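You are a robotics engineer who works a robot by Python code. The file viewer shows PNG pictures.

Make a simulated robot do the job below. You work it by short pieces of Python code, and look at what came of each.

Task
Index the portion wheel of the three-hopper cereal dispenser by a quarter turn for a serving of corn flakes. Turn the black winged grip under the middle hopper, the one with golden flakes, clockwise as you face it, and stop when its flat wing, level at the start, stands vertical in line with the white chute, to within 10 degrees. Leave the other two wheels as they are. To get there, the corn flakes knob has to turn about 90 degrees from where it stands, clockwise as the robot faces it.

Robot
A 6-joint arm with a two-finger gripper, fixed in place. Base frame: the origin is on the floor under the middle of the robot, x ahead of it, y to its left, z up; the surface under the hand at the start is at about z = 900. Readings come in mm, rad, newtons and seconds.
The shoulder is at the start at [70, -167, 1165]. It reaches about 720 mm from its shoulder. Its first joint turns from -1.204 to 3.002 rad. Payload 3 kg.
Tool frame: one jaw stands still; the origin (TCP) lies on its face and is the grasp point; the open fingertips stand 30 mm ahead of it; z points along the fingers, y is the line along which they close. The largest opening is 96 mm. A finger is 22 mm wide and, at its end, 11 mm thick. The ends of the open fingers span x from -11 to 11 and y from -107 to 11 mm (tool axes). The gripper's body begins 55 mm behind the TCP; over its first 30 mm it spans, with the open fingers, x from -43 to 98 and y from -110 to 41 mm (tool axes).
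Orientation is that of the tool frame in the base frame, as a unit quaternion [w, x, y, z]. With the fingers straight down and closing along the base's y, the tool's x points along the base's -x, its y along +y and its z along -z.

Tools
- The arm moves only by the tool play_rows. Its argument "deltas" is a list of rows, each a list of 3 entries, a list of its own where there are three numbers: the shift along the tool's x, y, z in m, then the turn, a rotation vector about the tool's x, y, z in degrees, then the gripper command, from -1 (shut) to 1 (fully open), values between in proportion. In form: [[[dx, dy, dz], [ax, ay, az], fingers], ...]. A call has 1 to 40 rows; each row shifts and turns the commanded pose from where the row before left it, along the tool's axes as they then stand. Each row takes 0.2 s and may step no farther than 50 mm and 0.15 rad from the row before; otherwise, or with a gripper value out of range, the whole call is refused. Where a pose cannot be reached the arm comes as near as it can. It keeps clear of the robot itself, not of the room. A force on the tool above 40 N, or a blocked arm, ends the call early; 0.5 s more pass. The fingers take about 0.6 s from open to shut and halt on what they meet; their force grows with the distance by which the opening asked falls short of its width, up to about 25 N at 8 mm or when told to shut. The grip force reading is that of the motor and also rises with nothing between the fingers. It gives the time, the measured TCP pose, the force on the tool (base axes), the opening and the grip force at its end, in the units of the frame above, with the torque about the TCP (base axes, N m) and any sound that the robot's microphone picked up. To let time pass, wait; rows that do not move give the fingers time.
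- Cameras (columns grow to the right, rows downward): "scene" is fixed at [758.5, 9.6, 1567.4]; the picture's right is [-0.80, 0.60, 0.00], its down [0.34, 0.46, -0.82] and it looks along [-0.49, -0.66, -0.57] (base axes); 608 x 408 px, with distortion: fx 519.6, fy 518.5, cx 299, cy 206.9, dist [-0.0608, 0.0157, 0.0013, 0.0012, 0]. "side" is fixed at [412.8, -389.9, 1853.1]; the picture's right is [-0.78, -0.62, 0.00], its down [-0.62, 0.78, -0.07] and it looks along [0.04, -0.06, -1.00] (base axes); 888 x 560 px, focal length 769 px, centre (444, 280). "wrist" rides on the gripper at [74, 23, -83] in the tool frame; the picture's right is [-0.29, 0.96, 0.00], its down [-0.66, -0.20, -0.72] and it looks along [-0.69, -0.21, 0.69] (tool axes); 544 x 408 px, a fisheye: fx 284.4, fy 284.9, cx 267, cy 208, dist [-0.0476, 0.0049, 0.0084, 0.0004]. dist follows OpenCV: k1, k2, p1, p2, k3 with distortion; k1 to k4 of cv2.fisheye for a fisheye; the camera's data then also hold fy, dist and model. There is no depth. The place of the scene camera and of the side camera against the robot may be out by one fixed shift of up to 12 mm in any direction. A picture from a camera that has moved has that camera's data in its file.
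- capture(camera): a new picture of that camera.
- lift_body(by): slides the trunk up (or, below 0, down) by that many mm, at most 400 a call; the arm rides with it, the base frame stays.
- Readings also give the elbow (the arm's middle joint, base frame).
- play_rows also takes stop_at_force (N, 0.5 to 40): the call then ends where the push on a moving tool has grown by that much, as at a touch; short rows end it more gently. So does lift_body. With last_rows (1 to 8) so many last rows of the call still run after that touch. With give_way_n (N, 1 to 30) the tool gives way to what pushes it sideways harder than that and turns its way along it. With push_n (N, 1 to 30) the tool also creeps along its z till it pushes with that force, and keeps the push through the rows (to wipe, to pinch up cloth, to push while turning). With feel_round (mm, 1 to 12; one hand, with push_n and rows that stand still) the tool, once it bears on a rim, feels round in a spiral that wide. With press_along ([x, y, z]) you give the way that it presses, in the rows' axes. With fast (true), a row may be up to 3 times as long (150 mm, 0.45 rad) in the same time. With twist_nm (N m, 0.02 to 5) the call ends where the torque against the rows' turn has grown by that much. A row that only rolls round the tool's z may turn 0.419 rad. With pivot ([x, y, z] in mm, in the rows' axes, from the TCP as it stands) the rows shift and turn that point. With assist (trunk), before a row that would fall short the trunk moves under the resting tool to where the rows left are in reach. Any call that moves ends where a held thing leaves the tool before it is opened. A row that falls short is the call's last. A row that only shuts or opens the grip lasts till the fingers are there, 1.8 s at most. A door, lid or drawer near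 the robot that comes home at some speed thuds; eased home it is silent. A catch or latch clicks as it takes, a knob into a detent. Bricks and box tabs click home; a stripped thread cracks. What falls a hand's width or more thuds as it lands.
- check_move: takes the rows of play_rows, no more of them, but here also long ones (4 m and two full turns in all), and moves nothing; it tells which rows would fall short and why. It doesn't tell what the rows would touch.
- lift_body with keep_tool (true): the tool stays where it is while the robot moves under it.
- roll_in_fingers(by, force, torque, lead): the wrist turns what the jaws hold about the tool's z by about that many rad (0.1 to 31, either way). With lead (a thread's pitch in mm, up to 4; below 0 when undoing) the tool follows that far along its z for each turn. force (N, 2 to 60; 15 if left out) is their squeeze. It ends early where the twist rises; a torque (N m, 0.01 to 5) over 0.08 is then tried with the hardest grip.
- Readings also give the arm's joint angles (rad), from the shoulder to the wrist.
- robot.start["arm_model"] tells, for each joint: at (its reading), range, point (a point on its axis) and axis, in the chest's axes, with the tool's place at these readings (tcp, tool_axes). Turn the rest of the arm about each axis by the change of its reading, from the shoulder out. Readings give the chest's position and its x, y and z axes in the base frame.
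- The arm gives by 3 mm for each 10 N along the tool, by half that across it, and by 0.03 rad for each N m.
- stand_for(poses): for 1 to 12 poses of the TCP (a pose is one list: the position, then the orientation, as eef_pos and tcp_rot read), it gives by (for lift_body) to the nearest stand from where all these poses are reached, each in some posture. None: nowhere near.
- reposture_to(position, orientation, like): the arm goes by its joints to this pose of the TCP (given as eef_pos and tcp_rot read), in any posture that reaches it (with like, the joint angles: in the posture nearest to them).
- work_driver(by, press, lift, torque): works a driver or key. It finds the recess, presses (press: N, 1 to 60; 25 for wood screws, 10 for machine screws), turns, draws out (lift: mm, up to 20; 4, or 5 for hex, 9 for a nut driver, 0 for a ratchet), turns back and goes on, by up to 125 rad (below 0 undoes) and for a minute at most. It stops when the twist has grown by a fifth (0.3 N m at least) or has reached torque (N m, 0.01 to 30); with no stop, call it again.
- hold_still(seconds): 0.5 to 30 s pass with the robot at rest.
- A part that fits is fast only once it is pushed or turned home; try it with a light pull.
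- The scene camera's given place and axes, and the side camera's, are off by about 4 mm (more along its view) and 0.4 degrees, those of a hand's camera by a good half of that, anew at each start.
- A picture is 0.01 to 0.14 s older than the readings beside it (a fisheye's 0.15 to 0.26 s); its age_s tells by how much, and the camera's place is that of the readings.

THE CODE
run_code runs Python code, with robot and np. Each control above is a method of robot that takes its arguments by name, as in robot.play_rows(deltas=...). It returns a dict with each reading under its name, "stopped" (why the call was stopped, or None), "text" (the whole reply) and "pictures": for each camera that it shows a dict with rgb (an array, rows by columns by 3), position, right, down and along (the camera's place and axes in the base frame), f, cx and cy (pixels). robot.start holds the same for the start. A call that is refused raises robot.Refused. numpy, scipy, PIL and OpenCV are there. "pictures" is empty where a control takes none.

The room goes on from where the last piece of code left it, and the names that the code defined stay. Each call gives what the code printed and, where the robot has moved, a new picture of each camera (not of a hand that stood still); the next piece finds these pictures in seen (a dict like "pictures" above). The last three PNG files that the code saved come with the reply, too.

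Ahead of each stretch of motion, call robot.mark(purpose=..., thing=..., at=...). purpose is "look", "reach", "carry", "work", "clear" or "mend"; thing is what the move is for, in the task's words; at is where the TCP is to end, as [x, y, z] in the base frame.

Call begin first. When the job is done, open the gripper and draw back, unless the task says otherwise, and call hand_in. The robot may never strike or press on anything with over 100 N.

Request:
begin()

```text
The code runs in /workdir/runs/start0.
clock: 0.0
eef_pos: [250.7, -351.2, 1271.7]
tcp_rot: [0.001, 0.0, 1.0, -0.001]
ft_force: [0.2, 0.1, 0.3]
ft_torque: [0.0, 0.01, -0.01]
gripper_width: 96.1
finger_force: 0.1
joint angles: [0.463, 2.562, 0.0, 1.819, 2.608, -1.822, 0.138]
elbow: [-5.3, -309.0, 1374.8]
trunk travel left (down, up): [-742.0, 198.0]
chest position: [-0.1, -2.7, 1165.3]
chest axes: [[1.0, -0.0004, 0.0004], [0.0004, 1.0, 0.0023], [-0.0004, -0.0023, 1.0]]
at 0 s; pictures: scene, wrist, side
```

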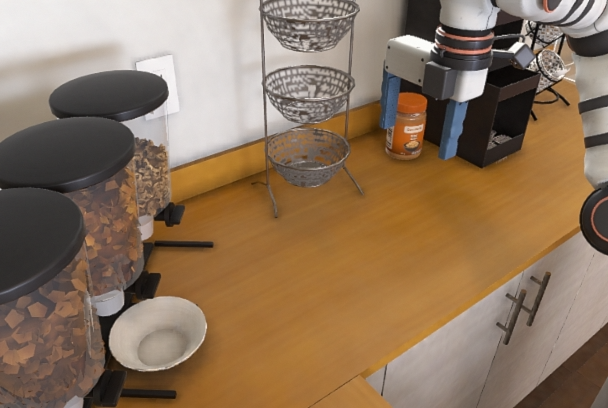

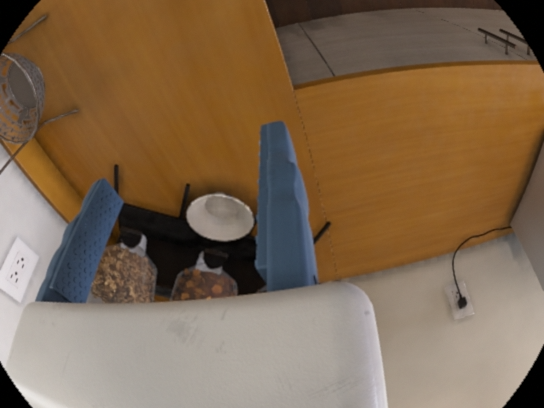

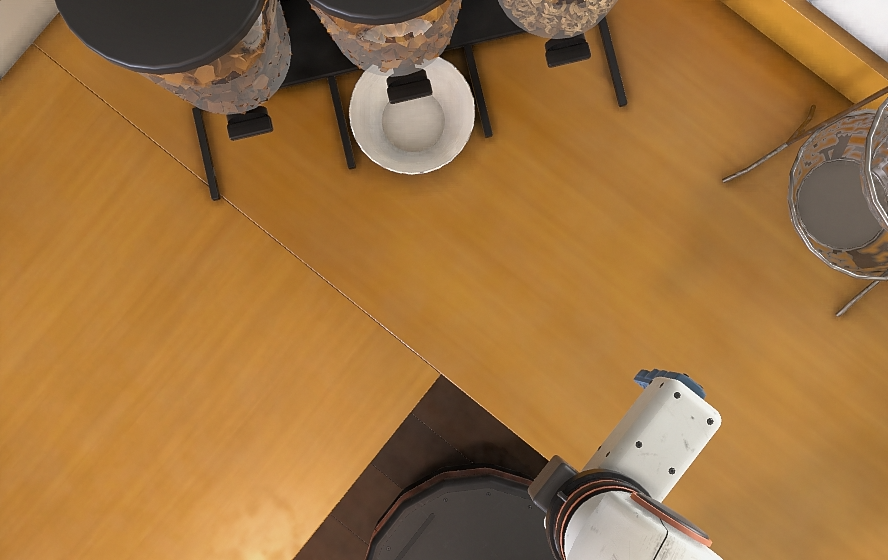

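```python
from PIL import Image
import cv2
print({k:v for k,v in robot.start.items() if k not in('pictures',)})
P=robot.start['pictures']
for k,v in P.items(): print(k,{a:b for a,b in v.items() if a!='rgb'})
def crop(p,box,s,name):
    im=Image.fromarray(p['rgb']).crop(box); im=im.resize((im.width*s,im.height*s),Image.BICUBIC); im.save(name)
crop(P['side'],(330,20,500,190),6,'a.png')
crop(P['scene'],(60,180,230,408),5,'b.png')
crop(P['wrist'],(100,170,270,310),6,'c.png')
```

```text
{'stopped': None, 'text': 'clock: 0.0\neef_pos: [250.7, -351.2, 1271.7]\ntcp_rot: [0.001, 0.0, 1.0, -0.001]\nft_force: [0.2, 0.1, 0.3]\nft_torque: [0.0, 0.01, -0.01]\ngripper_width: 96.1\nfinger_force: 0.1\njoint angles: [0.463, 2.562, 0.0, 1.819, 2.608, -1.822, 0.138]\nelbow: [-5.3, -309.0, 1374.8]\ntrunk travel left (down, up): [-742.0, 198.0]\nchest position: [-0.1, -2.7, 1165.3]\nchest axes: [[1.0, -0.0004, 0.0004], [0.0004, 1.0, 0.0023], [-0.0004, -0.0023, 1.0]]', 'clock': 0.0, 'eef_pos': [250.7, -351.2, 1271.7], 'tcp_rot': [0.001, 0.0, 1.0, -0.001], 'ft_force': [0.2, 0.1, 0.3], 'ft_torque': [0.0, 0.01, -0.01], 'gripper_width': 96.1, 'finger_force': 0.1, 'joint angles': [0.463, 2.562, 0.0, 1.819, 2.608, -1.822, 0.138], 'elbow': [-5.3, -309.0, 1374.8], 'trunk travel left (down, up)': [-742.0, 198.0], 'chest position': [-0.1, -2.7, 1165.3], 'chest axes': [[1.0, -0.0004, 0.0004], [0.0004, 1.0, 0.0023], [-0.0004, -0.0023, 1.0]], 'arm_model': {'at': [0.46286, 2.56267, 0.0, 1.81793, 2.60787, -1.82247, 0.13736], 'range': [[-1.15192, 2.96706], [-0.40143, 2.56563], [0.0, 0.0], [0.03491, 2.51327], [-2.86234, 2.86234], [-2.00713, 2.00713], [-3.00197, 3.00197]], 'point': [[70.4, -100.0, 0.2], [70.4, -164.2, 0.3], [41.0, -207.2, 59.4], [-3.0, -307.4, 209.6], [73.4, -310.7, 253.5], [251.7, -343.2, 298.1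], [251.7, -343.5, 243.1]], 'axis': [[0.0, -1.0, 0.0023], [-0.895, -0.001, -0.4461], [0.0, 0.0, 0.0], [-0.244, 0.8382, 0.4877], [0.9591, 0.1344, 0.249], [0.1373, -0.9905, 0.0058], [0.0008, -0.0058, -1.0]], 'slides': [False, False, False, False, False, False, False], 'tcp': [251.9, -344.3, 108.1], 'tool_axes': [[-1.0, -0.0004, -0.0008], [-0.0004, 1.0, -0.0058], [0.0008, -0.0058, -1.0]]}}
scene {'position': array([ 758.5,    9.6, 1567.4]), 'right': array([-0.8025,  0.5967,  0.    ]), 'down': array([ 0.3412,  0.4588, -0.8204]), 'along': array([-0.4895, -0.6584, -0.5718]), 'f': 519.6, 'cx': 299.0, 'cy': 206.9, 'fy': 518.5, 'dist': array([-0.0608,  0.0157,  0.0013,  0.0012,  0.    ]), 'model': 'radial', 'age_s': 0.03}
wrist {'position': array([ 175.7, -326.3, 1354.4]), 'right': array([ 2.925e-01,  9.563e-01, -2.000e-04]), 'down': array([ 0.6587, -0.2013,  0.7251]), 'along': array([ 0.6932, -0.2122, -0.6887]), 'f': 284.4, 'cx': 267.0, 'cy': 208.0, 'fy': 284.9, 'dist': array([-0.0476,  0.0049,  0.0084,  0.0004]), 'model': 'fisheye', 'age_s': 0.258}
side {'position': array([ 412.8, -389.9, 1853.1]), 'right': array([-0.7826, -0.6225,  0.    ]), 'down': array([-0.6209,  0.7806, -0.0719]), 'along': array([ 0.0447, -0.0562, -0.9974]), 'f': 769.3, 'cx': 444.0, 'cy': 280.0, 'age_s': 0.03}
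at 0 s; pictures: a.png, b.png, c.png
```

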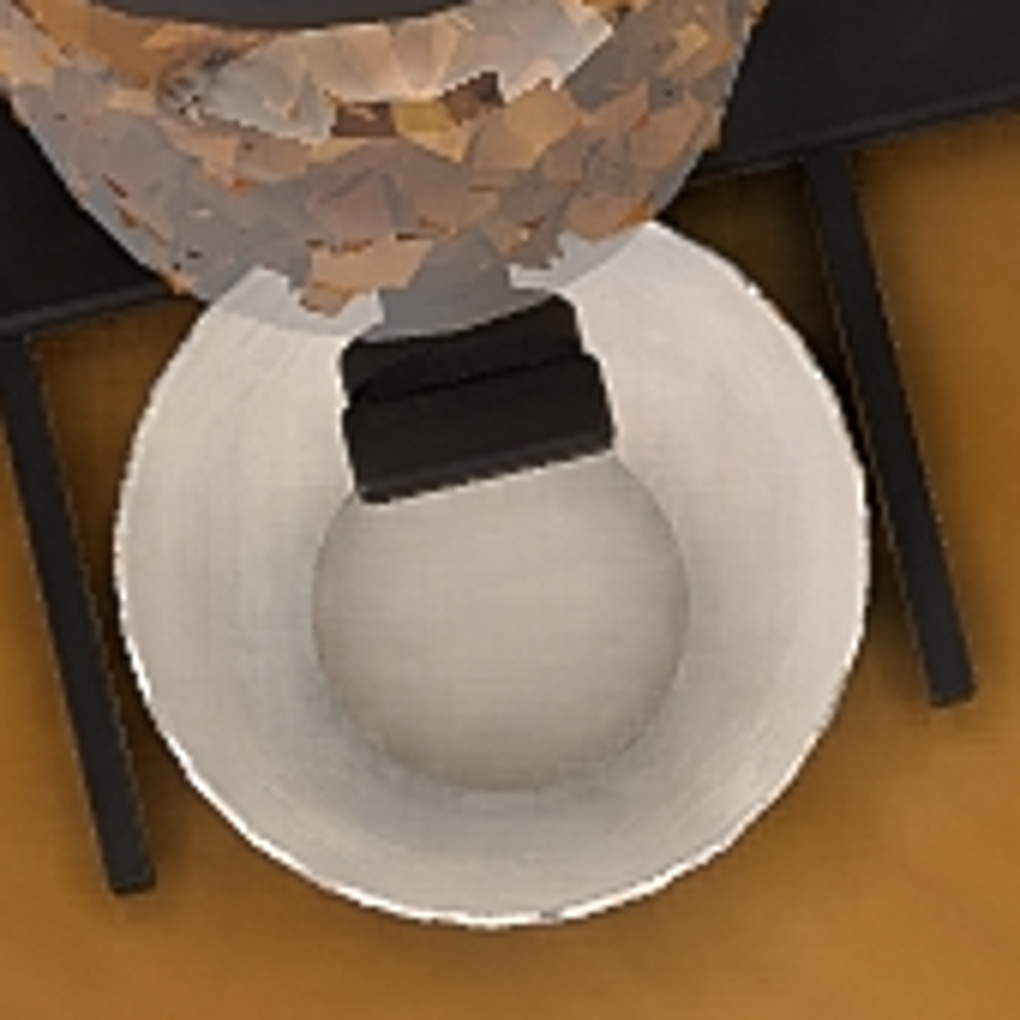

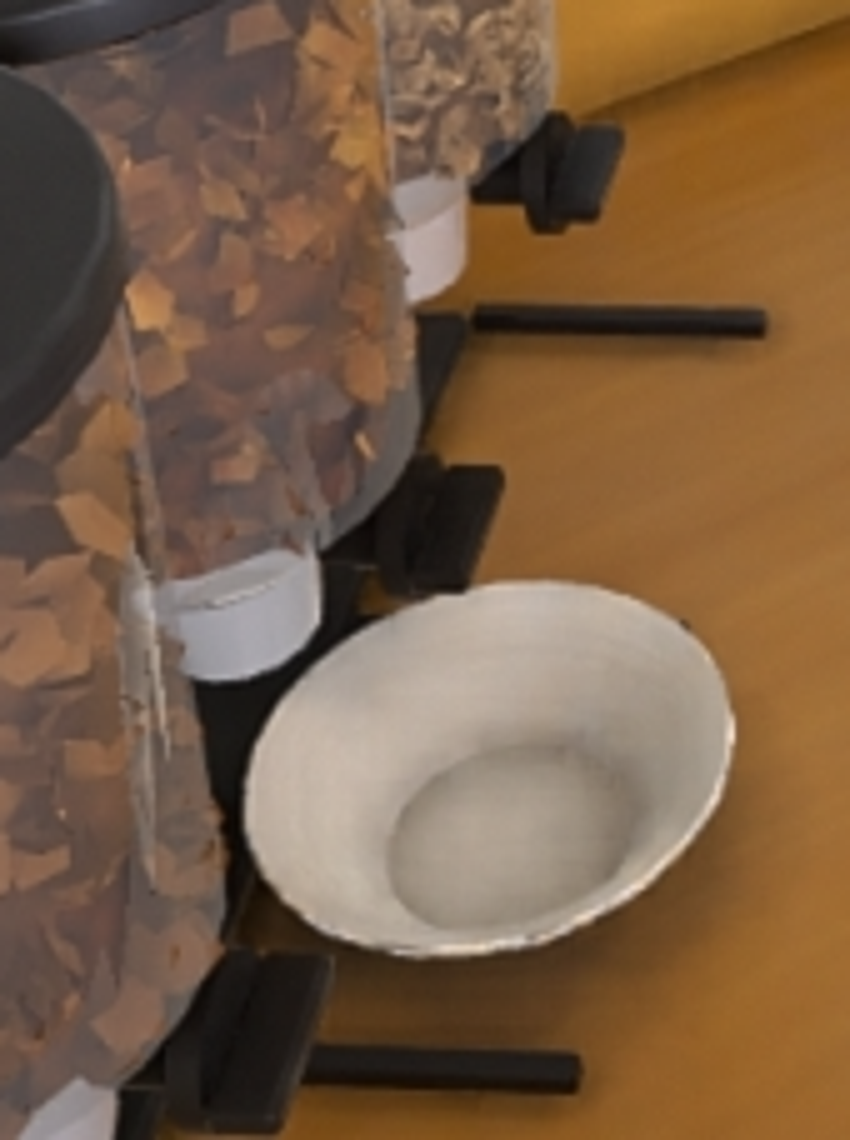

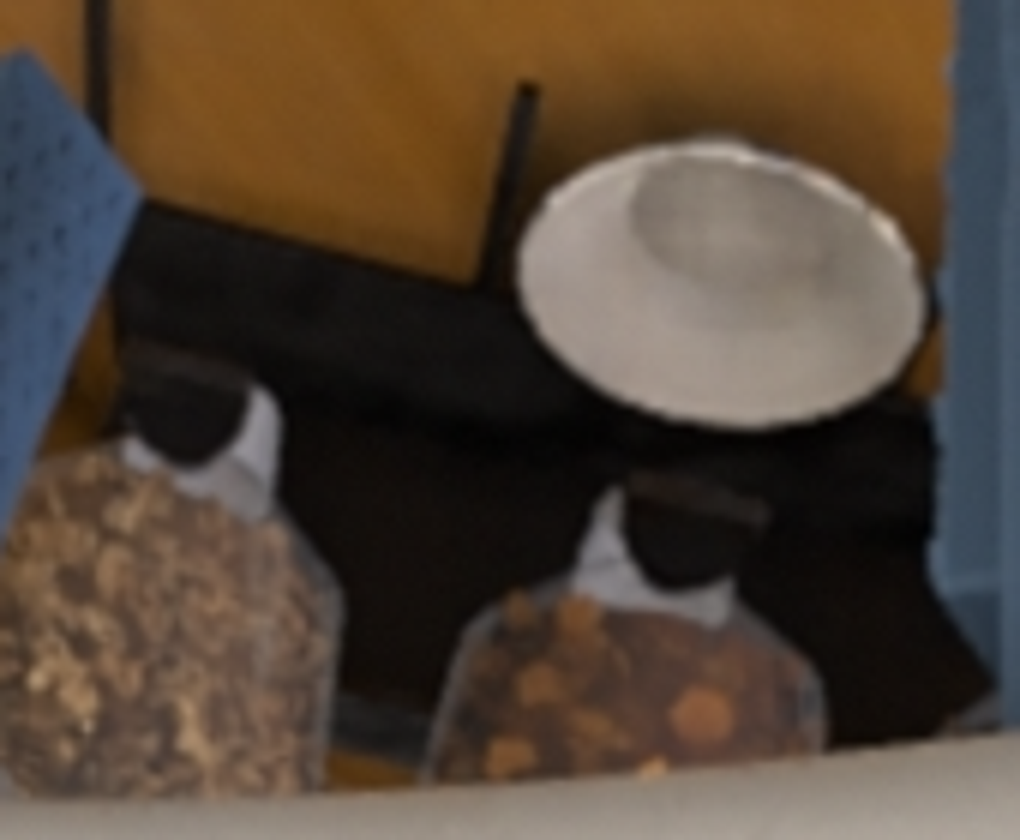

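```python
from scipy.spatial.transform import Rotation as R, Slerp
def K(p): return np.array([[p['f'],0,p['cx']],[0,p.get('fy',p['f']),p['cy']],[0,0,1.]])
def ray(p,u,v):
    pt=np.array([[[u,v]]],float)
    m=p.get('model')
    if m=='fisheye': n=cv2.fisheye.undistortPoints(pt,K(p),np.array(p['dist']))[0,0]
    elif m: n=cv2.undistortPoints(pt,K(p),np.array(p['dist']))[0,0]
    else: n=np.array([(u-p['cx'])/p['f'],(v-p['cy'])/p['f']])
    d=n[0]*np.array(p['right'])+n[1]*np.array(p['down'])+np.array(p['along'])
    return np.array(p['position']),d/np.linalg.norm(d)
def proj(p,X):
    X=np.atleast_2d(X)-p['position']
    c=np.stack([X@p['right'],X@p['down'],X@p['along']],1).reshape(-1,1,3).astype(float)
    m=p.get('model')
    if m=='fisheye': return cv2.fisheye.projectPoints(c,np.zeros(3),np.zeros(3),K(p),np.array(p['dist']))[0][:,0]
    return cv2.projectPoints(c,np.zeros(3),np.zeros(3),K(p),np.array(p['dist']) if m else np.zeros(5))[0][:,0]
def tri(*rays):
    A=np.zeros((3,3));b=np.zeros(3)
    for o,d in rays:
        M=np.eye(3)-np.outer(d,d);A+=M;b+=M@o
    X=np.linalg.solve(A,b)
    return X,[round(float(np.linalg.norm(np.cross(X-o,d))),1) for o,d in rays]
def onz(r,z): o,d=r; return o+d*(z-o[2])/d[2]
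def gcrop(p,box,s,g=0.5):
    a=(255*(p['rgb']/255.)**g).astype(np.uint8)
    im=Image.fromarray(a).crop(box); return im.resize((im.width*s,im.height*s),Image.BICUBIC)
def row(ims,name):
    W=sum(i.width for i in ims);H=max(i.height for i in ims);o=Image.new('RGB',(W,H));x=0
    for i in ims:o.paste(i,(x,0));x+=i.width
    o.save(name)
row([gcrop(P['side'],b,8) for b in [(220,95,280,155),(380,55,440,115),(538,20,598,80)]],'a.png')
row([gcrop(P['scene'],b,8) for b in [(80,355,140,415),(120,255,180,315),(140,185,200,245)]],'b.png')
```

```text
at 0 s; pictures: a.png, b.png
```

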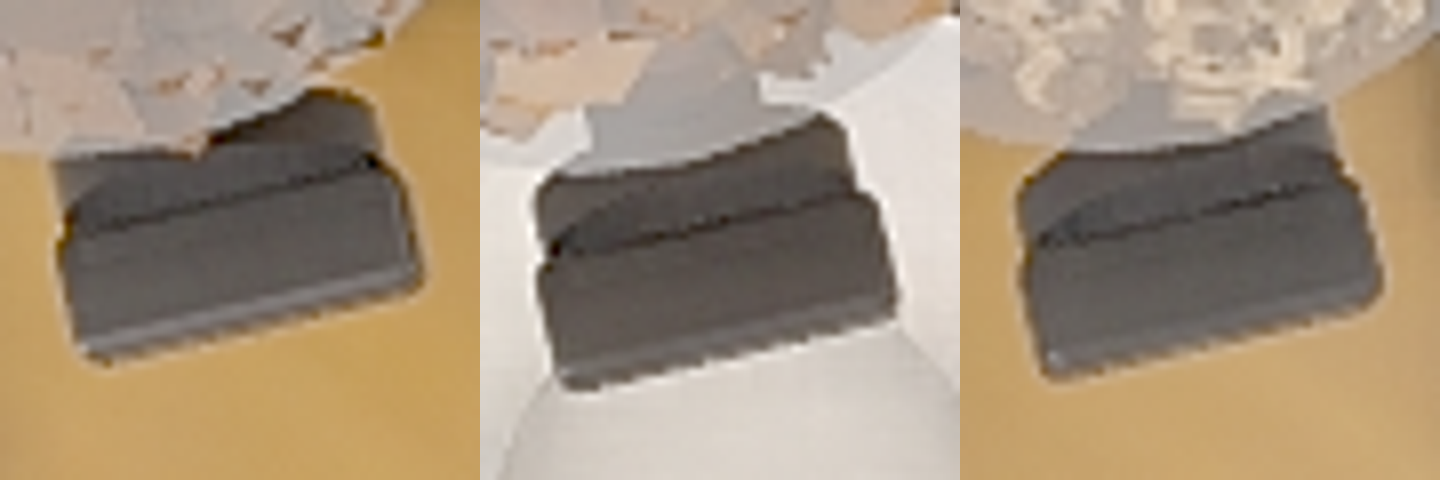

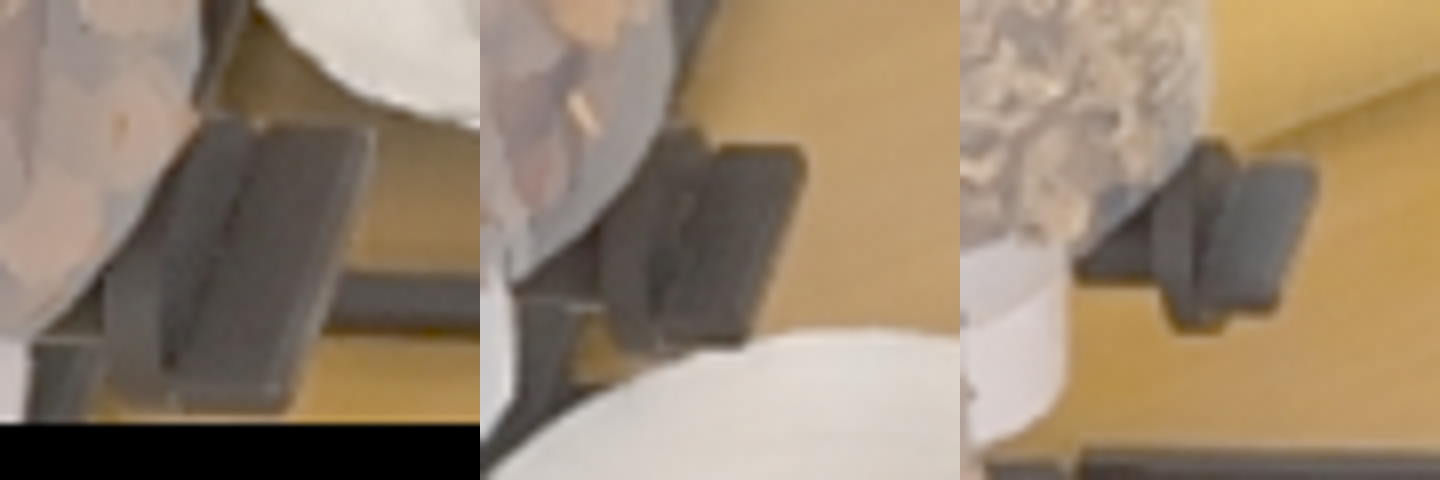

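```python
S=P['side'];C=P['scene'];W=P['wrist']
def px(box,i,x,y,s=8,w=480): return box[0]+(x-w*i)/s-.5, box[1]+y/s-.5
sb=[(220,95),(380,55),(538,20)];cb=[(80,355),(120,255),(140,185)]
sp=[[(80,352),(420,275)],[(562,378),(897,303)],[(1045,372),(1385,293)]]
cp=[[(288,385),(373,128)],[(745,320),(805,146)],[(1278,292),(1320,160)]]
pts=[]
for i in range(3):
    for j in range(2):
        X,e=tri(ray(S,*px(sb[i],i,*sp[i][j])),ray(C,*px(cb[i],i,*cp[i][j])));pts.append(X);print(i,j,X.round(1),e, (proj(W,X)[0]-[100,170]+.5)*6)
pts=np.array(pts)
d=np.linalg.svd(pts-pts.mean(0))[2][0];print(d,np.degrees(np.arctan2(d[1],d[0])))
print('foot',tri(ray(S,623,105),ray(C,213,244)),tri(ray(S,352,167.5),ray(C,176,393.5)))
print('bowl bottom',tri(ray(S,413,120),ray(C,162,347.5)))
for a,b in [((197,110),(216,199)),((331,78),(351.7,168)),((468,46),(488.5,137)),((603,22),(623,106))]:
    A=onz(ray(S,*a),905);B=onz(ray(S,*b),905);print(A,B,np.degrees(np.arctan2(*(A-B)[1::-1])))
```

```text
0 0 [ 720.1 -409.2 1039.5] [4.8, 4.8] [1222.18156203  630.38216057]
0 1 [ 691.9 -446.  1038.6] [4.2, 4.2] [1106.84777807  607.80764167]
1 0 [ 610.8 -547.4 1042.1] [4.0, 4.0] [755.73352817 541.9333095 ]
1 1 [ 582.4 -583.6 1042.3] [3.6, 3.6] [623.57450957 511.86990938]
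2 0 [ 501.9 -683.4 1044.7] [3.7, 3.7] [255.23156232 420.95347843]
2 1 [ 473.1 -719.9 1046.7] [3.2, 3.2] [126.08800165 389.35905738]
[-0.6231787  -0.78185094  0.0189056 ] -128.55679489860796
foot (array([ 413.40152345, -752.66716232,  906.67550367]), [3.9, 3.9]) (array([ 629.52882773, -479.6040888 ,  901.4732511 ]), [4.9, 4.9])
bowl bottom (array([ 608.37833455, -575.21317999,  898.52270762]), [4.6, 4.6])
[ 831.23107165 -417.74890363  905.        ] [ 740.39778408 -345.74099863  905.        ] -38.40555053029312
[ 725.45539278 -554.35343545  905.        ] [ 632.780655   -481.31394429  905.        ] -38.24260946385506
[ 616.06508885 -694.1548432   905.        ] [ 523.45165541 -618.54281934  905.        ] -39.22909728977116
[ 501.62262422 -824.99038279  905.        ] [ 415.73793355 -754.78373209  905.        ] -39.264365412557424
at 0 s; pictures: none, as the robot has not moved
```

```python
from scipy.optimize import least_squares
a=np.array([np.cos(np.radians(-38.6)),np.sin(np.radians(-38.6)),0]);Z=np.array([0,0,1.]);left=np.cross(Z,a)
F=pts[2:4].mean(0)
def loc(X): return np.round([(X-F)@a,(X-F)@left,X[2]],1)
def fitcirc(obs,x0):
    def f(x): return [np.linalg.norm(onz(ray(p,u,v),x[2])[:2]-x[:2])-x[3] for p,u,v in obs]
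    r=least_squares(f,x0);return r.x,np.abs(r.fun).max()
obs=[(S,330+x/6-.5,20+y/6-.5) for x,y in [(113,560),(490,928),(870,540),(750,285),(220,815),(760,815),(200,325)]]+[(C,60+x/5-.5,180+y/5-.5) for x,y in [(245,800),(440,957),(736,730),(540,580),(650,870),(330,648),(680,620),(300,910)]]
x,e=fitcirc(obs,[608,-575,950,75]);print('bowl',x,e,loc(x[:3]))
obs=[(C,u,v) for u,v in [(134,140),(90,117),(30,128),(125,162),(60,183),(0,182)]]+[(S,u,v) for u,v in [(315,0),(372,17),(430,0),(340,12),(405,11)]]
x,e=fitcirc(obs,[660,-615,1270,75]);print('lid',x,e,loc(x[:3]))
def onplane(r,X0,n): o,d=r; return o+d*((X0-o)@n)/(d@n)
for n,uv in [('chute front',(124,302)),('hopper front low',(143,262)),('hopper front hi',(135,175))]: print(n,loc(onplane(ray(C,*uv),F,left)))
def Rq(q): return R.from_quat([q[1],q[2],q[3],q[0]])
def qR(r): q=r.as_quat(); return [q[3],q[0],q[1],q[2]]
RB=R.from_matrix(np.stack([-left,-Z,a],1)); RA=R.from_matrix(np.stack([left,Z,a],1))
def rows_from(p0,r0,poses):
    out=[]
    for p,r,g in poses:
        out.append([(r0.inv().apply(p-p0)/1000).tolist(),np.degrees((r0.inv()*r).as_rotvec()).tolist(),float(g)]);p0,r0=p,r
    return out
p0=np.array(robot.start['eef_pos']);r0=Rq(robot.start['tcp_rot'])
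G=F-16*a-10*Z
for n,RR in [('B',RB),('A',RA)]:
    print(n,np.degrees((r0.inv()*RR).magnitude()))
    print(robot.check_move(deltas=rows_from(p0,r0,[(G-70*a,RR,0),(G,RR,0),(G,RR*R.from_rotvec([0,0,np.pi/2]),0)]))['text'])
row([gcrop(C,(370,0,560,170),5,.8)],'a.png');row([gcrop(S,(510,350,740,560),4,.8)],'b.png')
```

```text
bowl [ 607.68361208 -573.47163545  941.40922609   76.22601709] 4.211543458990505 [1.360e+01 7.000e-01 9.414e+02]
lid [ 660.42288278 -623.12823034 1262.00297362   88.34125283] 10.434090971562881 [  85.8   -5.2 1262. ]
chute front [  53.3   -0.  1000.6]
hopper front low [   9.1   -0.  1082.5]
hopper front hi [  -5.9   -0.  1227.9]
B 100.69930223061122
would fall short: row 1 (row 1: joint 5 at its end (1 is at the shoulder); short by 189.0 mm and 0.838 rad; another posture of the arm reaches the last pose; with assist the robot looks for a place from which the rows are in reach)
A 144.24613385603715
would fall short: row 1, 2, 3 (row 1: joint 5 at its end (1 is at the shoulder); short by 329.0 mm and 2.059 rad; another posture of the arm reaches the last pose; with assist the robot looks for a place from which the rows are in reach)
at 0 s; pictures: scene, wrist, side, a.png, b.png
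```

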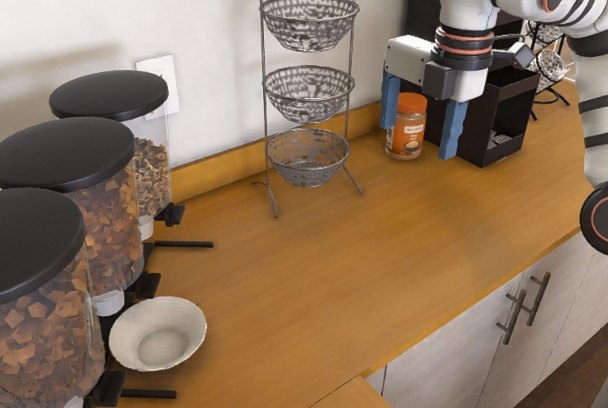

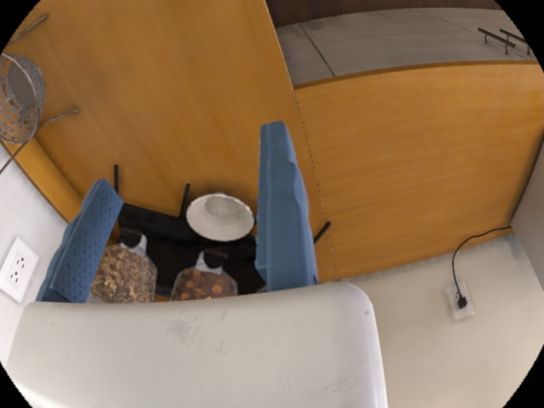

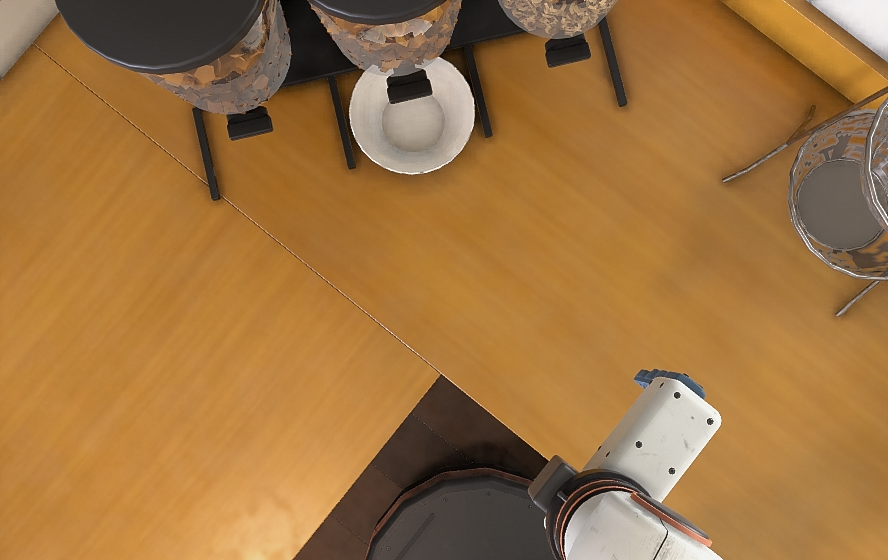

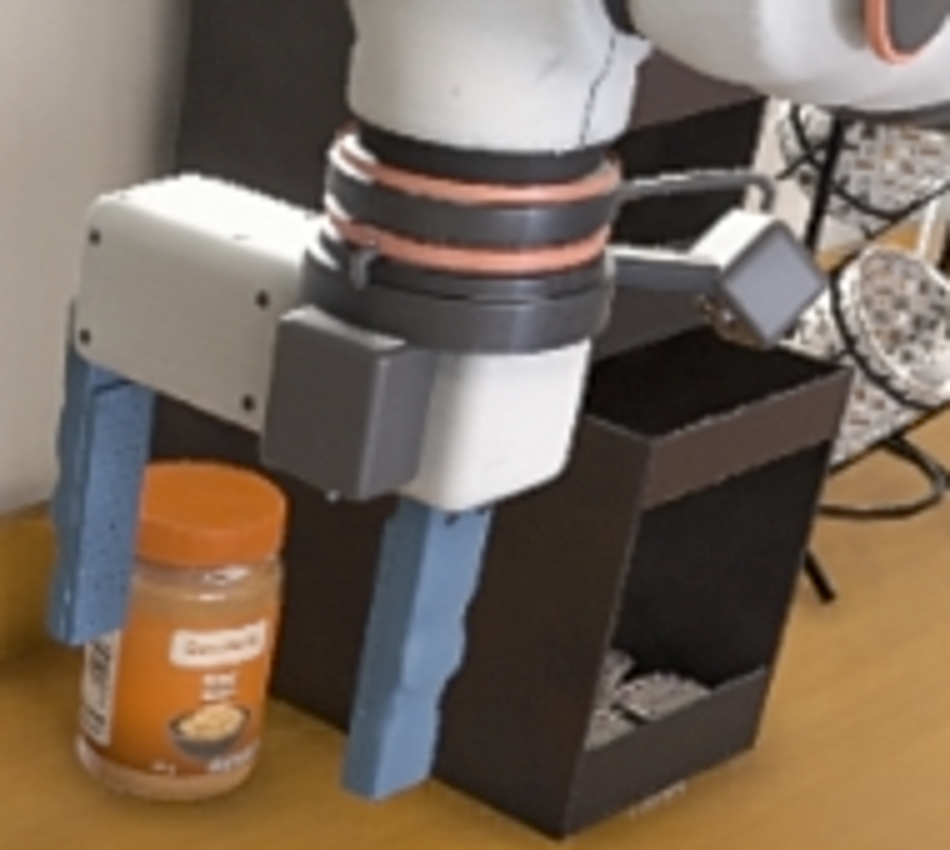

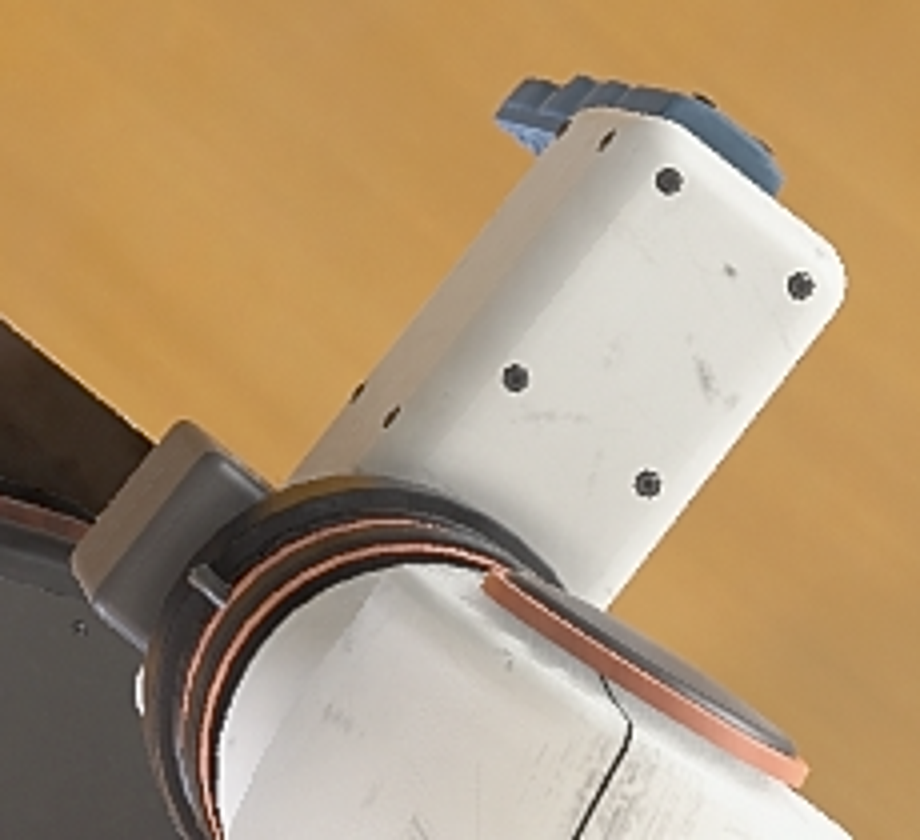

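```python
M=robot.start['arm_model'];q0=np.array(M['at']);rng=np.array(M['range'])
CP=np.array(robot.start['chest position']);CA=np.array(robot.start['chest axes']).T
def fk(q,dz=0,allp=False):
    Rr=np.eye(3);t=np.zeros(3);ps=[]
    for i in range(7):
        ax=np.array(M['axis'][i]);pt=np.array(M['point'][i])
        ps.append(CP+[0,0,dz]+CA@(Rr@pt+t))
        if np.linalg.norm(ax)<.5: continue
        Ri=R.from_rotvec(ax/np.linalg.norm(ax)*(q[i]-q0[i])).as_matrix()
        t=t+Rr@(pt-Ri@pt);Rr=Rr@Ri
    p=CP+[0,0,dz]+CA@(Rr@np.array(M['tcp'])+t);r=R.from_matrix(CA@Rr@np.array(M['tool_axes']).T)
    return (p,r,np.array(ps)) if allp else (p,r)
idx=[0,1,3,4,5,6]
def ik(p,r,qi,dz=0):
    def f(x):
        q=np.zeros(7);q[idx]=x;pp,rr=fk(q,dz);return np.r_[pp-p,200*(rr*r.inv()).as_rotvec()]
    s=least_squares(f,np.clip(np.array(qi)[idx],rng[idx,0]+1e-4,rng[idx,1]-1e-4),bounds=(rng[idx,0],rng[idx,1]),max_nfev=60)
    q=np.zeros(7);q[idx]=s.x;return q,np.linalg.norm(s.fun)
print(fk(q0)[0])
rs=np.random.RandomState(0)
for dz in (0,100,-80):
  for nm,pp in (('pre',G-70*a),('G',G)):
    sols=[]
    for k in range(14):
        q,e=ik(pp,RB,rs.uniform(rng[:,0],rng[:,1]),dz)
        if e<1 and not any(np.abs(q-s).max()<.05 for s in sols): sols.append(q);print(dz,nm,q.round(2),fk(q,dz,True)[2][3].round())
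```

```text
[ 251.61904 -347.34939 1272.70887]
0 pre [ 0.14  0.76  0.    1.45 -0.73 -0.59 -0.1 ] [ 125. -348.  981.]
0 G [ 0.52  0.66  0.    0.94 -1.02 -0.3   0.01] [ 197. -328.  999.]
100 pre [ 0.15  0.66  0.    1.09 -1.41 -0.44  0.56] [ 128. -328. 1064.]
100 G [ 0.58  0.67  0.    0.55 -2.26 -0.29  1.28] [ 206. -331. 1109.]
-80 pre [ 0.24  0.86  0.    1.63 -0.4  -0.76 -0.41] [ 138. -366.  925.]
-80 pre [-0.58  1.87  0.    1.65 -0.29 -0.93  0.78] [ 135. -418. 1134.]
-80 G [ 0.62  0.67  0.    1.17 -0.44 -0.5  -0.64] [ 212. -331.  934.]
-80 G [-0.9   2.18  0.    1.22 -0.23 -0.72  1.2 ] [ 205. -383. 1156.]
at 0 s; pictures: none, as the robot has not moved
```

```python
rng0=rng.copy()
rng=rng0.copy();rng[[0,4,6],0]-=2;rng[[0,4,6],1]+=2
for dz in (0,-30,-60,-100,-140,-180,-220):
    for nm,pp in (('pre',G-70*a),('G',G)):
        q,e=ik(pp,RB,[-.7,2.1,0,1.4,2.8,.8,-2.2],dz);print(dz,nm,q.round(2),round(e,1),fk(q,dz,True)[2][3].round())
rng=rng0
for uv in [(441,374),(548,460),(297,557)]: print('edge',onz(ray(S,*uv),900))
print('basket',onz(ray(S,724,180),900),onz(ray(S,837,315),900))
print(robot.stand_for(poses=[list(G-70*a)+qR(RB),list(G)+qR(RB),list(G)+qR(RB*R.from_rotvec([0,0,np.pi/2]))])['text'])
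```

```text
0 pre [-0.95  2.43  0.    1.6   3.2   1.12 -1.99] 0.0 [ 247. -339. 1259.]
0 G [-1.21  2.54  0.    1.11  3.28  0.84 -1.86] 0.0 [ 283. -315. 1216.]
-30 pre [-0.8   2.37  0.    1.65  3.21  1.07 -2.11] 0.0 [ 225. -350. 1247.]
-30 G [-1.09  2.51  0.    1.18  3.28  0.81 -1.94] 0.0 [ 271. -321. 1210.]
-60 pre [-0.66  2.32  0.    1.68  3.23  1.02 -2.23] 0.0 [ 202. -359. 1230.]
-60 G [-0.97  2.49  0.    1.22  3.29  0.76 -2.03] 0.0 [ 258. -326. 1200.]
-100 pre [-0.49  2.27  0.    1.7   3.29  0.93 -2.4 ] 0.0 [ 175. -367. 1202.]
-100 G [-0.84  2.47  0.    1.24  3.34  0.69 -2.16] 0.0 [ 241. -331. 1182.]
-140 pre [-0.35  2.26  0.    1.68  3.39  0.85 -2.57] 0.0 [ 154. -370. 1172.]
-140 G [-0.72  2.46  0.    1.23  3.42  0.61 -2.3 ] 0.0 [ 225. -332. 1160.]
-180 pre [-0.25  2.28  0.    1.64  3.52  0.77 -2.71] 0.0 [ 140. -367. 1143.]
-180 G [-0.63  2.47  0.    1.18  3.55  0.52 -2.48] 0.0 [ 213. -331. 1135.]
-220 pre [-0.19  2.32  0.    1.56  3.67  0.69 -2.85] 0.0 [ 131. -359. 1116.]
-220 G [-0.57  2.48  0.    1.09  3.76  0.42 -2.71] 0.0 [ 204. -329. 1105.]
edge [ 386.1680493  -350.48694556  900.        ]
edge [ 218.86188728 -350.15908179  900.        ]
edge [385.48684665 -69.66515137 900.        ]
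basket [ 259.00907621 -760.54548179  900.        ] [  47.6810612  -712.49133724  900.        ]
by: -100.0
at 0 s; pictures: scene, wrist, side
```

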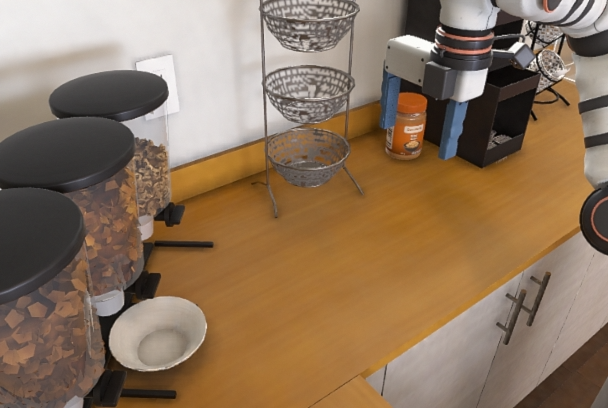

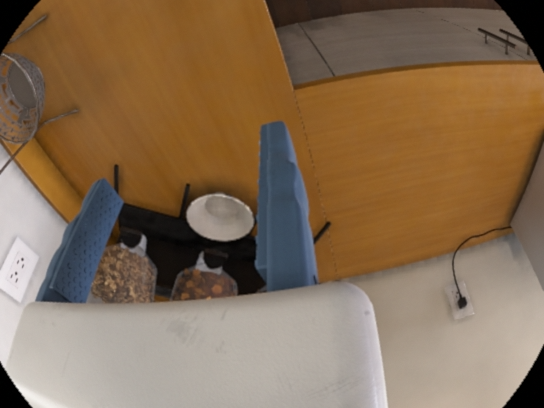

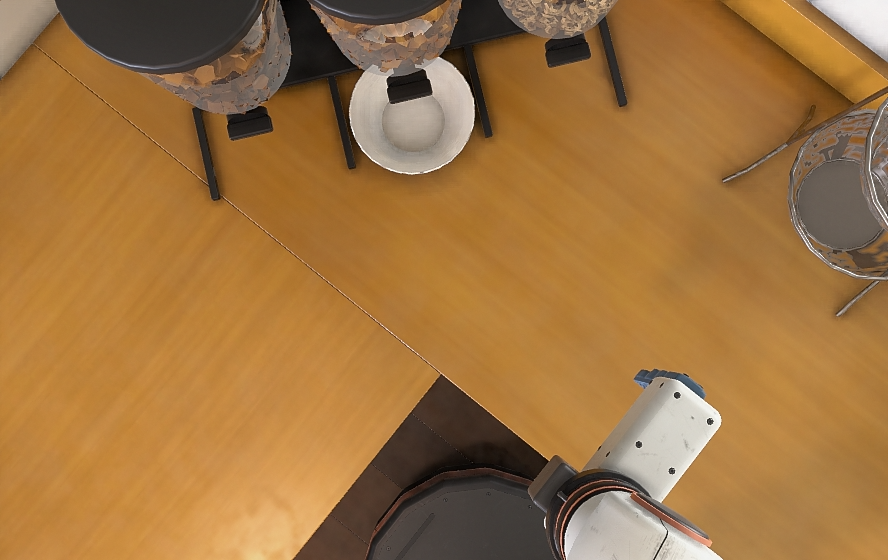

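```python
dz=-100
PRE=G-45*a
qp,e=ik(PRE,RB,[-.58,1.87,0,1.65,-.29,-.93,.78],dz);print(qp.round(2),e)
qg,e=ik(G,RB,qp,dz);print(qg.round(2),e)
np.set_printoptions(suppress=True,linewidth=200)
for bul in (0,0.6):
    print('bulge',bul)
    for s in np.linspace(0,1,9):
        q=q0+(qp-q0)*s;q[5]+=bul*np.sin(np.pi*s);p,r,ps=fk(q,dz,True)
        print(round(s,2),p.round(),'z',r.as_matrix()[:,2].round(2),'x',r.as_matrix()[:,0].round(2),'el',ps[3].round(),'wr',ps[5].round())
p1=p0+[0,0,dz]
sl=Slerp([0,1],R.concatenate([r0,RB]));q=q0.copy()
for s in np.linspace(0,1,11):
    q,e=ik(p1+(PRE-p1)*s,sl(s),q,dz);print(round(s,1),q.round(2),round(e,1),sl(s).as_matrix()[:,2].round(2))
```

```text
[-0.62  1.98  0.    1.53 -0.23 -0.84  0.86] 5.213840942806849e-12
[-0.84  2.16  0.    1.24 -0.21 -0.69  1.14] 3.846848284120516e-13
bulge 0
0.0 [ 252. -347. 1173.] z [ 0. -0. -1.] x [-1. -0. -0.] el [  -3. -311. 1274.] wr [ 251. -347. 1363.]
0.12 [ 299. -413. 1166.] z [ 0.06 -0.26 -0.96] x [-0.99  0.13 -0.09] el [  29. -326. 1272.] wr [ 289. -364. 1350.]
0.25 [ 343. -473. 1165.] z [ 0.1  -0.5  -0.86] x [-0.96  0.16 -0.21] el [  60. -341. 1263.] wr [ 324. -378. 1329.]
0.38 [ 386. -521. 1167.] z [ 0.16 -0.7  -0.7 ] x [-0.94  0.11 -0.32] el [  87. -355. 1250.] wr [ 355. -388. 1299.]
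0.5 [ 427. -554. 1167.] z [ 0.23 -0.84 -0.49] x [-0.92 -0.03 -0.39] el [ 111. -368. 1232.] wr [ 382. -395. 1261.]
0.62 [ 467. -569. 1159.] z [ 0.34 -0.89 -0.29] x [-0.89 -0.21 -0.39] el [ 130. -380. 1210.] wr [ 402. -399. 1214.]
0.75 [ 504. -568. 1137.] z [ 0.48 -0.87 -0.11] x [-0.85 -0.42 -0.32] el [ 143. -390. 1186.] wr [ 413. -402. 1158.]
0.88 [ 534. -552. 1095.] z [ 0.63 -0.77 -0.01] x [-0.76 -0.62 -0.18] el [ 151. -400. 1160.] wr [ 413. -405. 1097.]
1.0 [ 549. -527. 1032.] z [ 0.78 -0.62  0.  ] x [-0.62 -0.78 -0.  ] el [ 153. -408. 1134.] wr [ 400. -409. 1032.]
bulge 0.6
0.0 [ 252. -347. 1173.] z [ 0. -0. -1.] x [-1. -0. -0.] el [  -3. -311. 1274.] wr [ 251. -347. 1363.]
0.12 [ 342. -408. 1173.] z [ 0.28 -0.23 -0.93] x [-0.95  0.07 -0.3 ] el [  29. -326. 1272.] wr [ 289. -364. 1350.]
0.25 [ 419. -455. 1184.] z [ 0.5  -0.41 -0.76] x [-0.84 -0.02 -0.54] el [  60. -341. 1263.] wr [ 324. -378. 1329.]
0.38 [ 479. -483. 1191.] z [ 0.65 -0.5  -0.57] x [-0.73 -0.21 -0.65] el [  87. -355. 1250.] wr [ 355. -388. 1299.]
0.5 [ 522. -495. 1180.] z [ 0.73 -0.53 -0.42] x [-0.66 -0.4  -0.64] el [ 111. -368. 1232.] wr [ 382. -395. 1261.]
0.62 [ 548. -504. 1151.] z [ 0.77 -0.55 -0.33] x [-0.63 -0.56 -0.54] el [ 130. -380. 1210.] wr [ 402. -399. 1214.]
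0.75 [ 559. -515. 1112.] z [ 0.77 -0.59 -0.25] x [-0.64 -0.67 -0.38] el [ 143. -390. 1186.] wr [ 413. -402. 1158.]
0.88 [ 558. -525. 1071.] z [ 0.76 -0.63 -0.14] x [-0.65 -0.74 -0.19] el [ 151. -400. 1160.] wr [ 413. -405. 1097.]
1.0 [ 549. -527. 1032.] z [ 0.78 -0.62  0.  ] x [-0.62 -0.78 -0.  ] el [ 153. -408. 1134.] wr [ 400. -409. 1032.]
0.0 [ 0.47  2.54  0.    1.82  2.59 -1.83  0.14] 0.0 [ 0. -0. -1.]
0.1 [ 0.44  2.52  0.    1.9   2.42 -1.69  0.1 ] 0.0 [ 0.08 -0.14 -0.99]
0.2 [ 0.41  2.46  0.    1.99  2.21 -1.56  0.11] 0.0 [ 0.16 -0.28 -0.95]
0.3 [ 0.39  2.35  0.    2.08  1.94 -1.5   0.15] 0.0 [ 0.25 -0.4  -0.88]
0.4 [ 0.37  2.16  0.    2.15  1.61 -1.51  0.19] 0.0 [ 0.34 -0.5  -0.8 ]
0.5 [ 0.32  1.94  0.    2.18  1.25 -1.56  0.17] 0.0 [ 0.43 -0.58 -0.69]
0.6 [ 0.23  1.75  0.    2.16  0.89 -1.55  0.09] 0.0 [ 0.51 -0.64 -0.57]
0.7 [ 0.1   1.66  0.    2.09  0.6  -1.41  0.04] 0.0 [ 0.6  -0.67 -0.44]
0.8 [-0.09  1.69  0.    1.97  0.34 -1.18  0.14] 0.0 [ 0.67 -0.68 -0.29]
0.9 [-0.34  1.81  0.    1.79  0.07 -0.96  0.43] 0.0 [ 0.73 -0.67 -0.15]
1.0 [-0.62  1.98  0.    1.53 -0.23 -0.84  0.86] 0.0 [ 0.78 -0.62  0.  ]
at 0 s; pictures: none, as the robot has not moved
```

```python
def gcmd(w): return w/48-1
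def path(pa,ra,pb,rb,n,ga,gb,ease=.5):
    sl=Slerp([0,1],R.concatenate([ra,rb]));out=[]
    for k in range(1,n+1):
        t=k/n;s=min(1,(1-ease)*t+ease*(3*t*t-2*t**3))
        out.append((pa+(pb-pa)*s,sl(s),ga+(gb-ga)*t))
    return out
PRE=F-62*a;PRE[2]=1018
robot.mark(purpose='reach',thing='black winged grip under the middle hopper',at=PRE.round(1).tolist())
r=robot.lift_body(by=-100);print(r['text'])
pc=np.array(r['eef_pos']);rc=Rq(r['tcp_rot'])
rows=rows_from(pc,rc,path(pc,rc,PRE,RB,17,1,gcmd(36)))
c=robot.check_move(deltas=rows);print(c['text'])
if r['stopped'] is None and 'would fall short: row' not in c['text']:
    r=robot.play_rows(deltas=rows);print(r['text'])
```

```text
clock: 1.8
eef_pos: [249.7, -349.5, 1171.6]
tcp_rot: [0.001, 0.0, 1.0, 0.0]
ft_force: [0.2, 0.4, 0.0]
ft_torque: [-0.05, -0.01, 0.03]
gripper_width: 96.1
finger_force: 0.1
joint angles: [0.459, 2.567, 0.0, 1.812, 2.611, -1.824, 0.134]
elbow: [-3.4, -309.7, 1270.6]
trunk travel left (down, up): [-642.0, 298.0]
chest position: [0.2, -2.1, 1064.6]
chest axes: [[1.0, 0.0, 0.0004], [0.0, 1.0, 0.002], [-0.0004, -0.002, 1.0]]
every row is in reach
clock: 6.2
eef_pos: [549.2, -527.1, 1019.2]
tcp_rot: [0.306, -0.308, 0.639, -0.635]
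ft_force: [-0.5, -0.4, 0.3]
ft_torque: [0.03, -0.01, 0.02]
gripper_width: 36.0
finger_force: 0.1
joint angles: [-0.658, 1.993, 0.0, 1.538, -0.234, -0.869, 0.899]
elbow: [154.5, -404.6, 1132.0]
joints allow a turn about the tool's z of: [2.094, -3.84]
trunk travel left (down, up): [-642.0, 298.0]
chest position: [0.9, -3.2, 1065.0]
chest axes: [[1.0, 0.0, -0.0005], [0.0, 1.0, 0.0027], [0.0005, -0.0027, 1.0]]
at 6 s; pictures: scene, wrist, side
```

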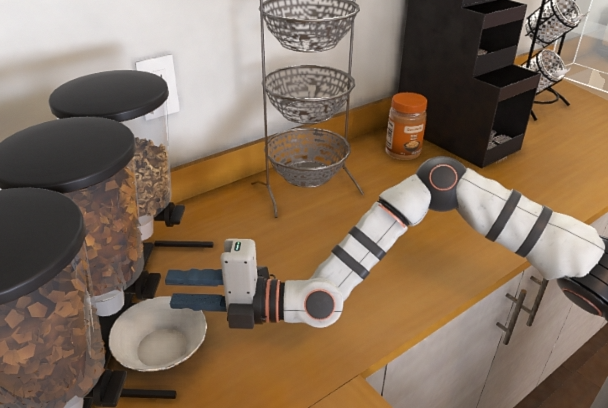

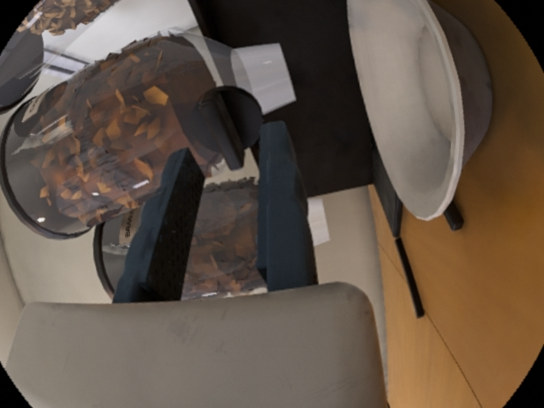

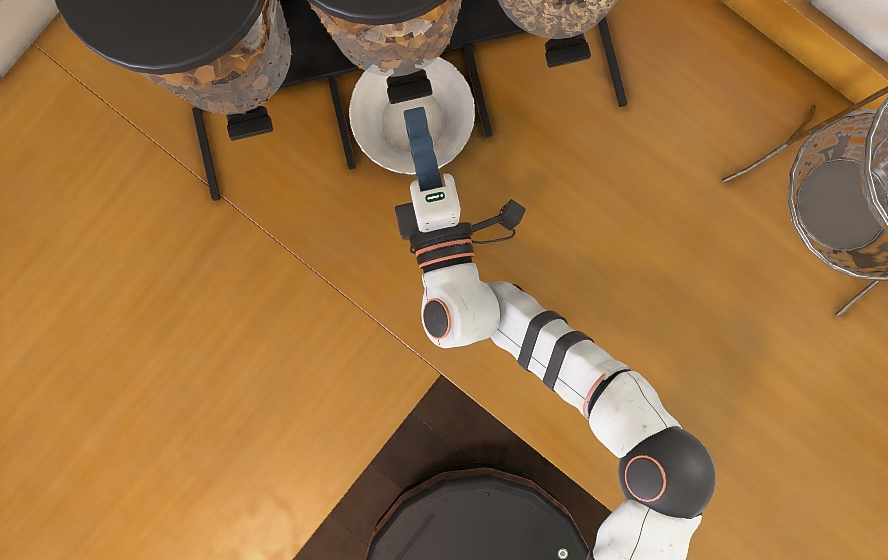

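```python
from PIL import ImageDraw
P1=dict(seen);pc=np.array(r['eef_pos']);rc=Rq(r['tcp_rot']);pc1,rc1=pc,rc
def over(p,box,s,segs,g=.5):
    im=gcrop(p,box,s,g);d=ImageDraw.Draw(im)
    for pts_,col in segs:
        uv=(proj(p,np.array(pts_))+.5-np.array(box[:2]))*s
        for u in uv: d.ellipse([u[0]-2,u[1]-2,u[0]+2,u[1]+2],fill=col)
    return im
def tips(pc,rc,w): return [pc+rc.apply([x,y,30]) for x in(-11,11) for y in (11,0,-w,-w-11)]
T=[(tips(pc,rc,36),'red'),(pts[2:4],'lime')]
over(P1['wrist'],(160,60,310,200),7,T).save('a.png')
over(P1['side'],(370,55,460,145),10,T).save('b.png')
over(P1['scene'],(120,245,220,325),10,T).save('c.png')
print({a_:b for a_,b in P1['wrist'].items() if a_!='rgb'})
```

```text
{'position': array([ 438.3, -531.9,  996.2]), 'right': array([ 0.1788,  0.2323, -0.9561]), 'down': array([-0.1496,  0.9668,  0.2069]), 'along': array([0.9725, 0.1061, 0.2077]), 'f': 284.4, 'cx': 267.0, 'cy': 208.0, 'fy': 284.9, 'dist': array([-0.0476,  0.0049,  0.0084,  0.0004]), 'model': 'fisheye', 'age_s': 0.241}
at 6 s; pictures: a.png, b.png, c.png
```

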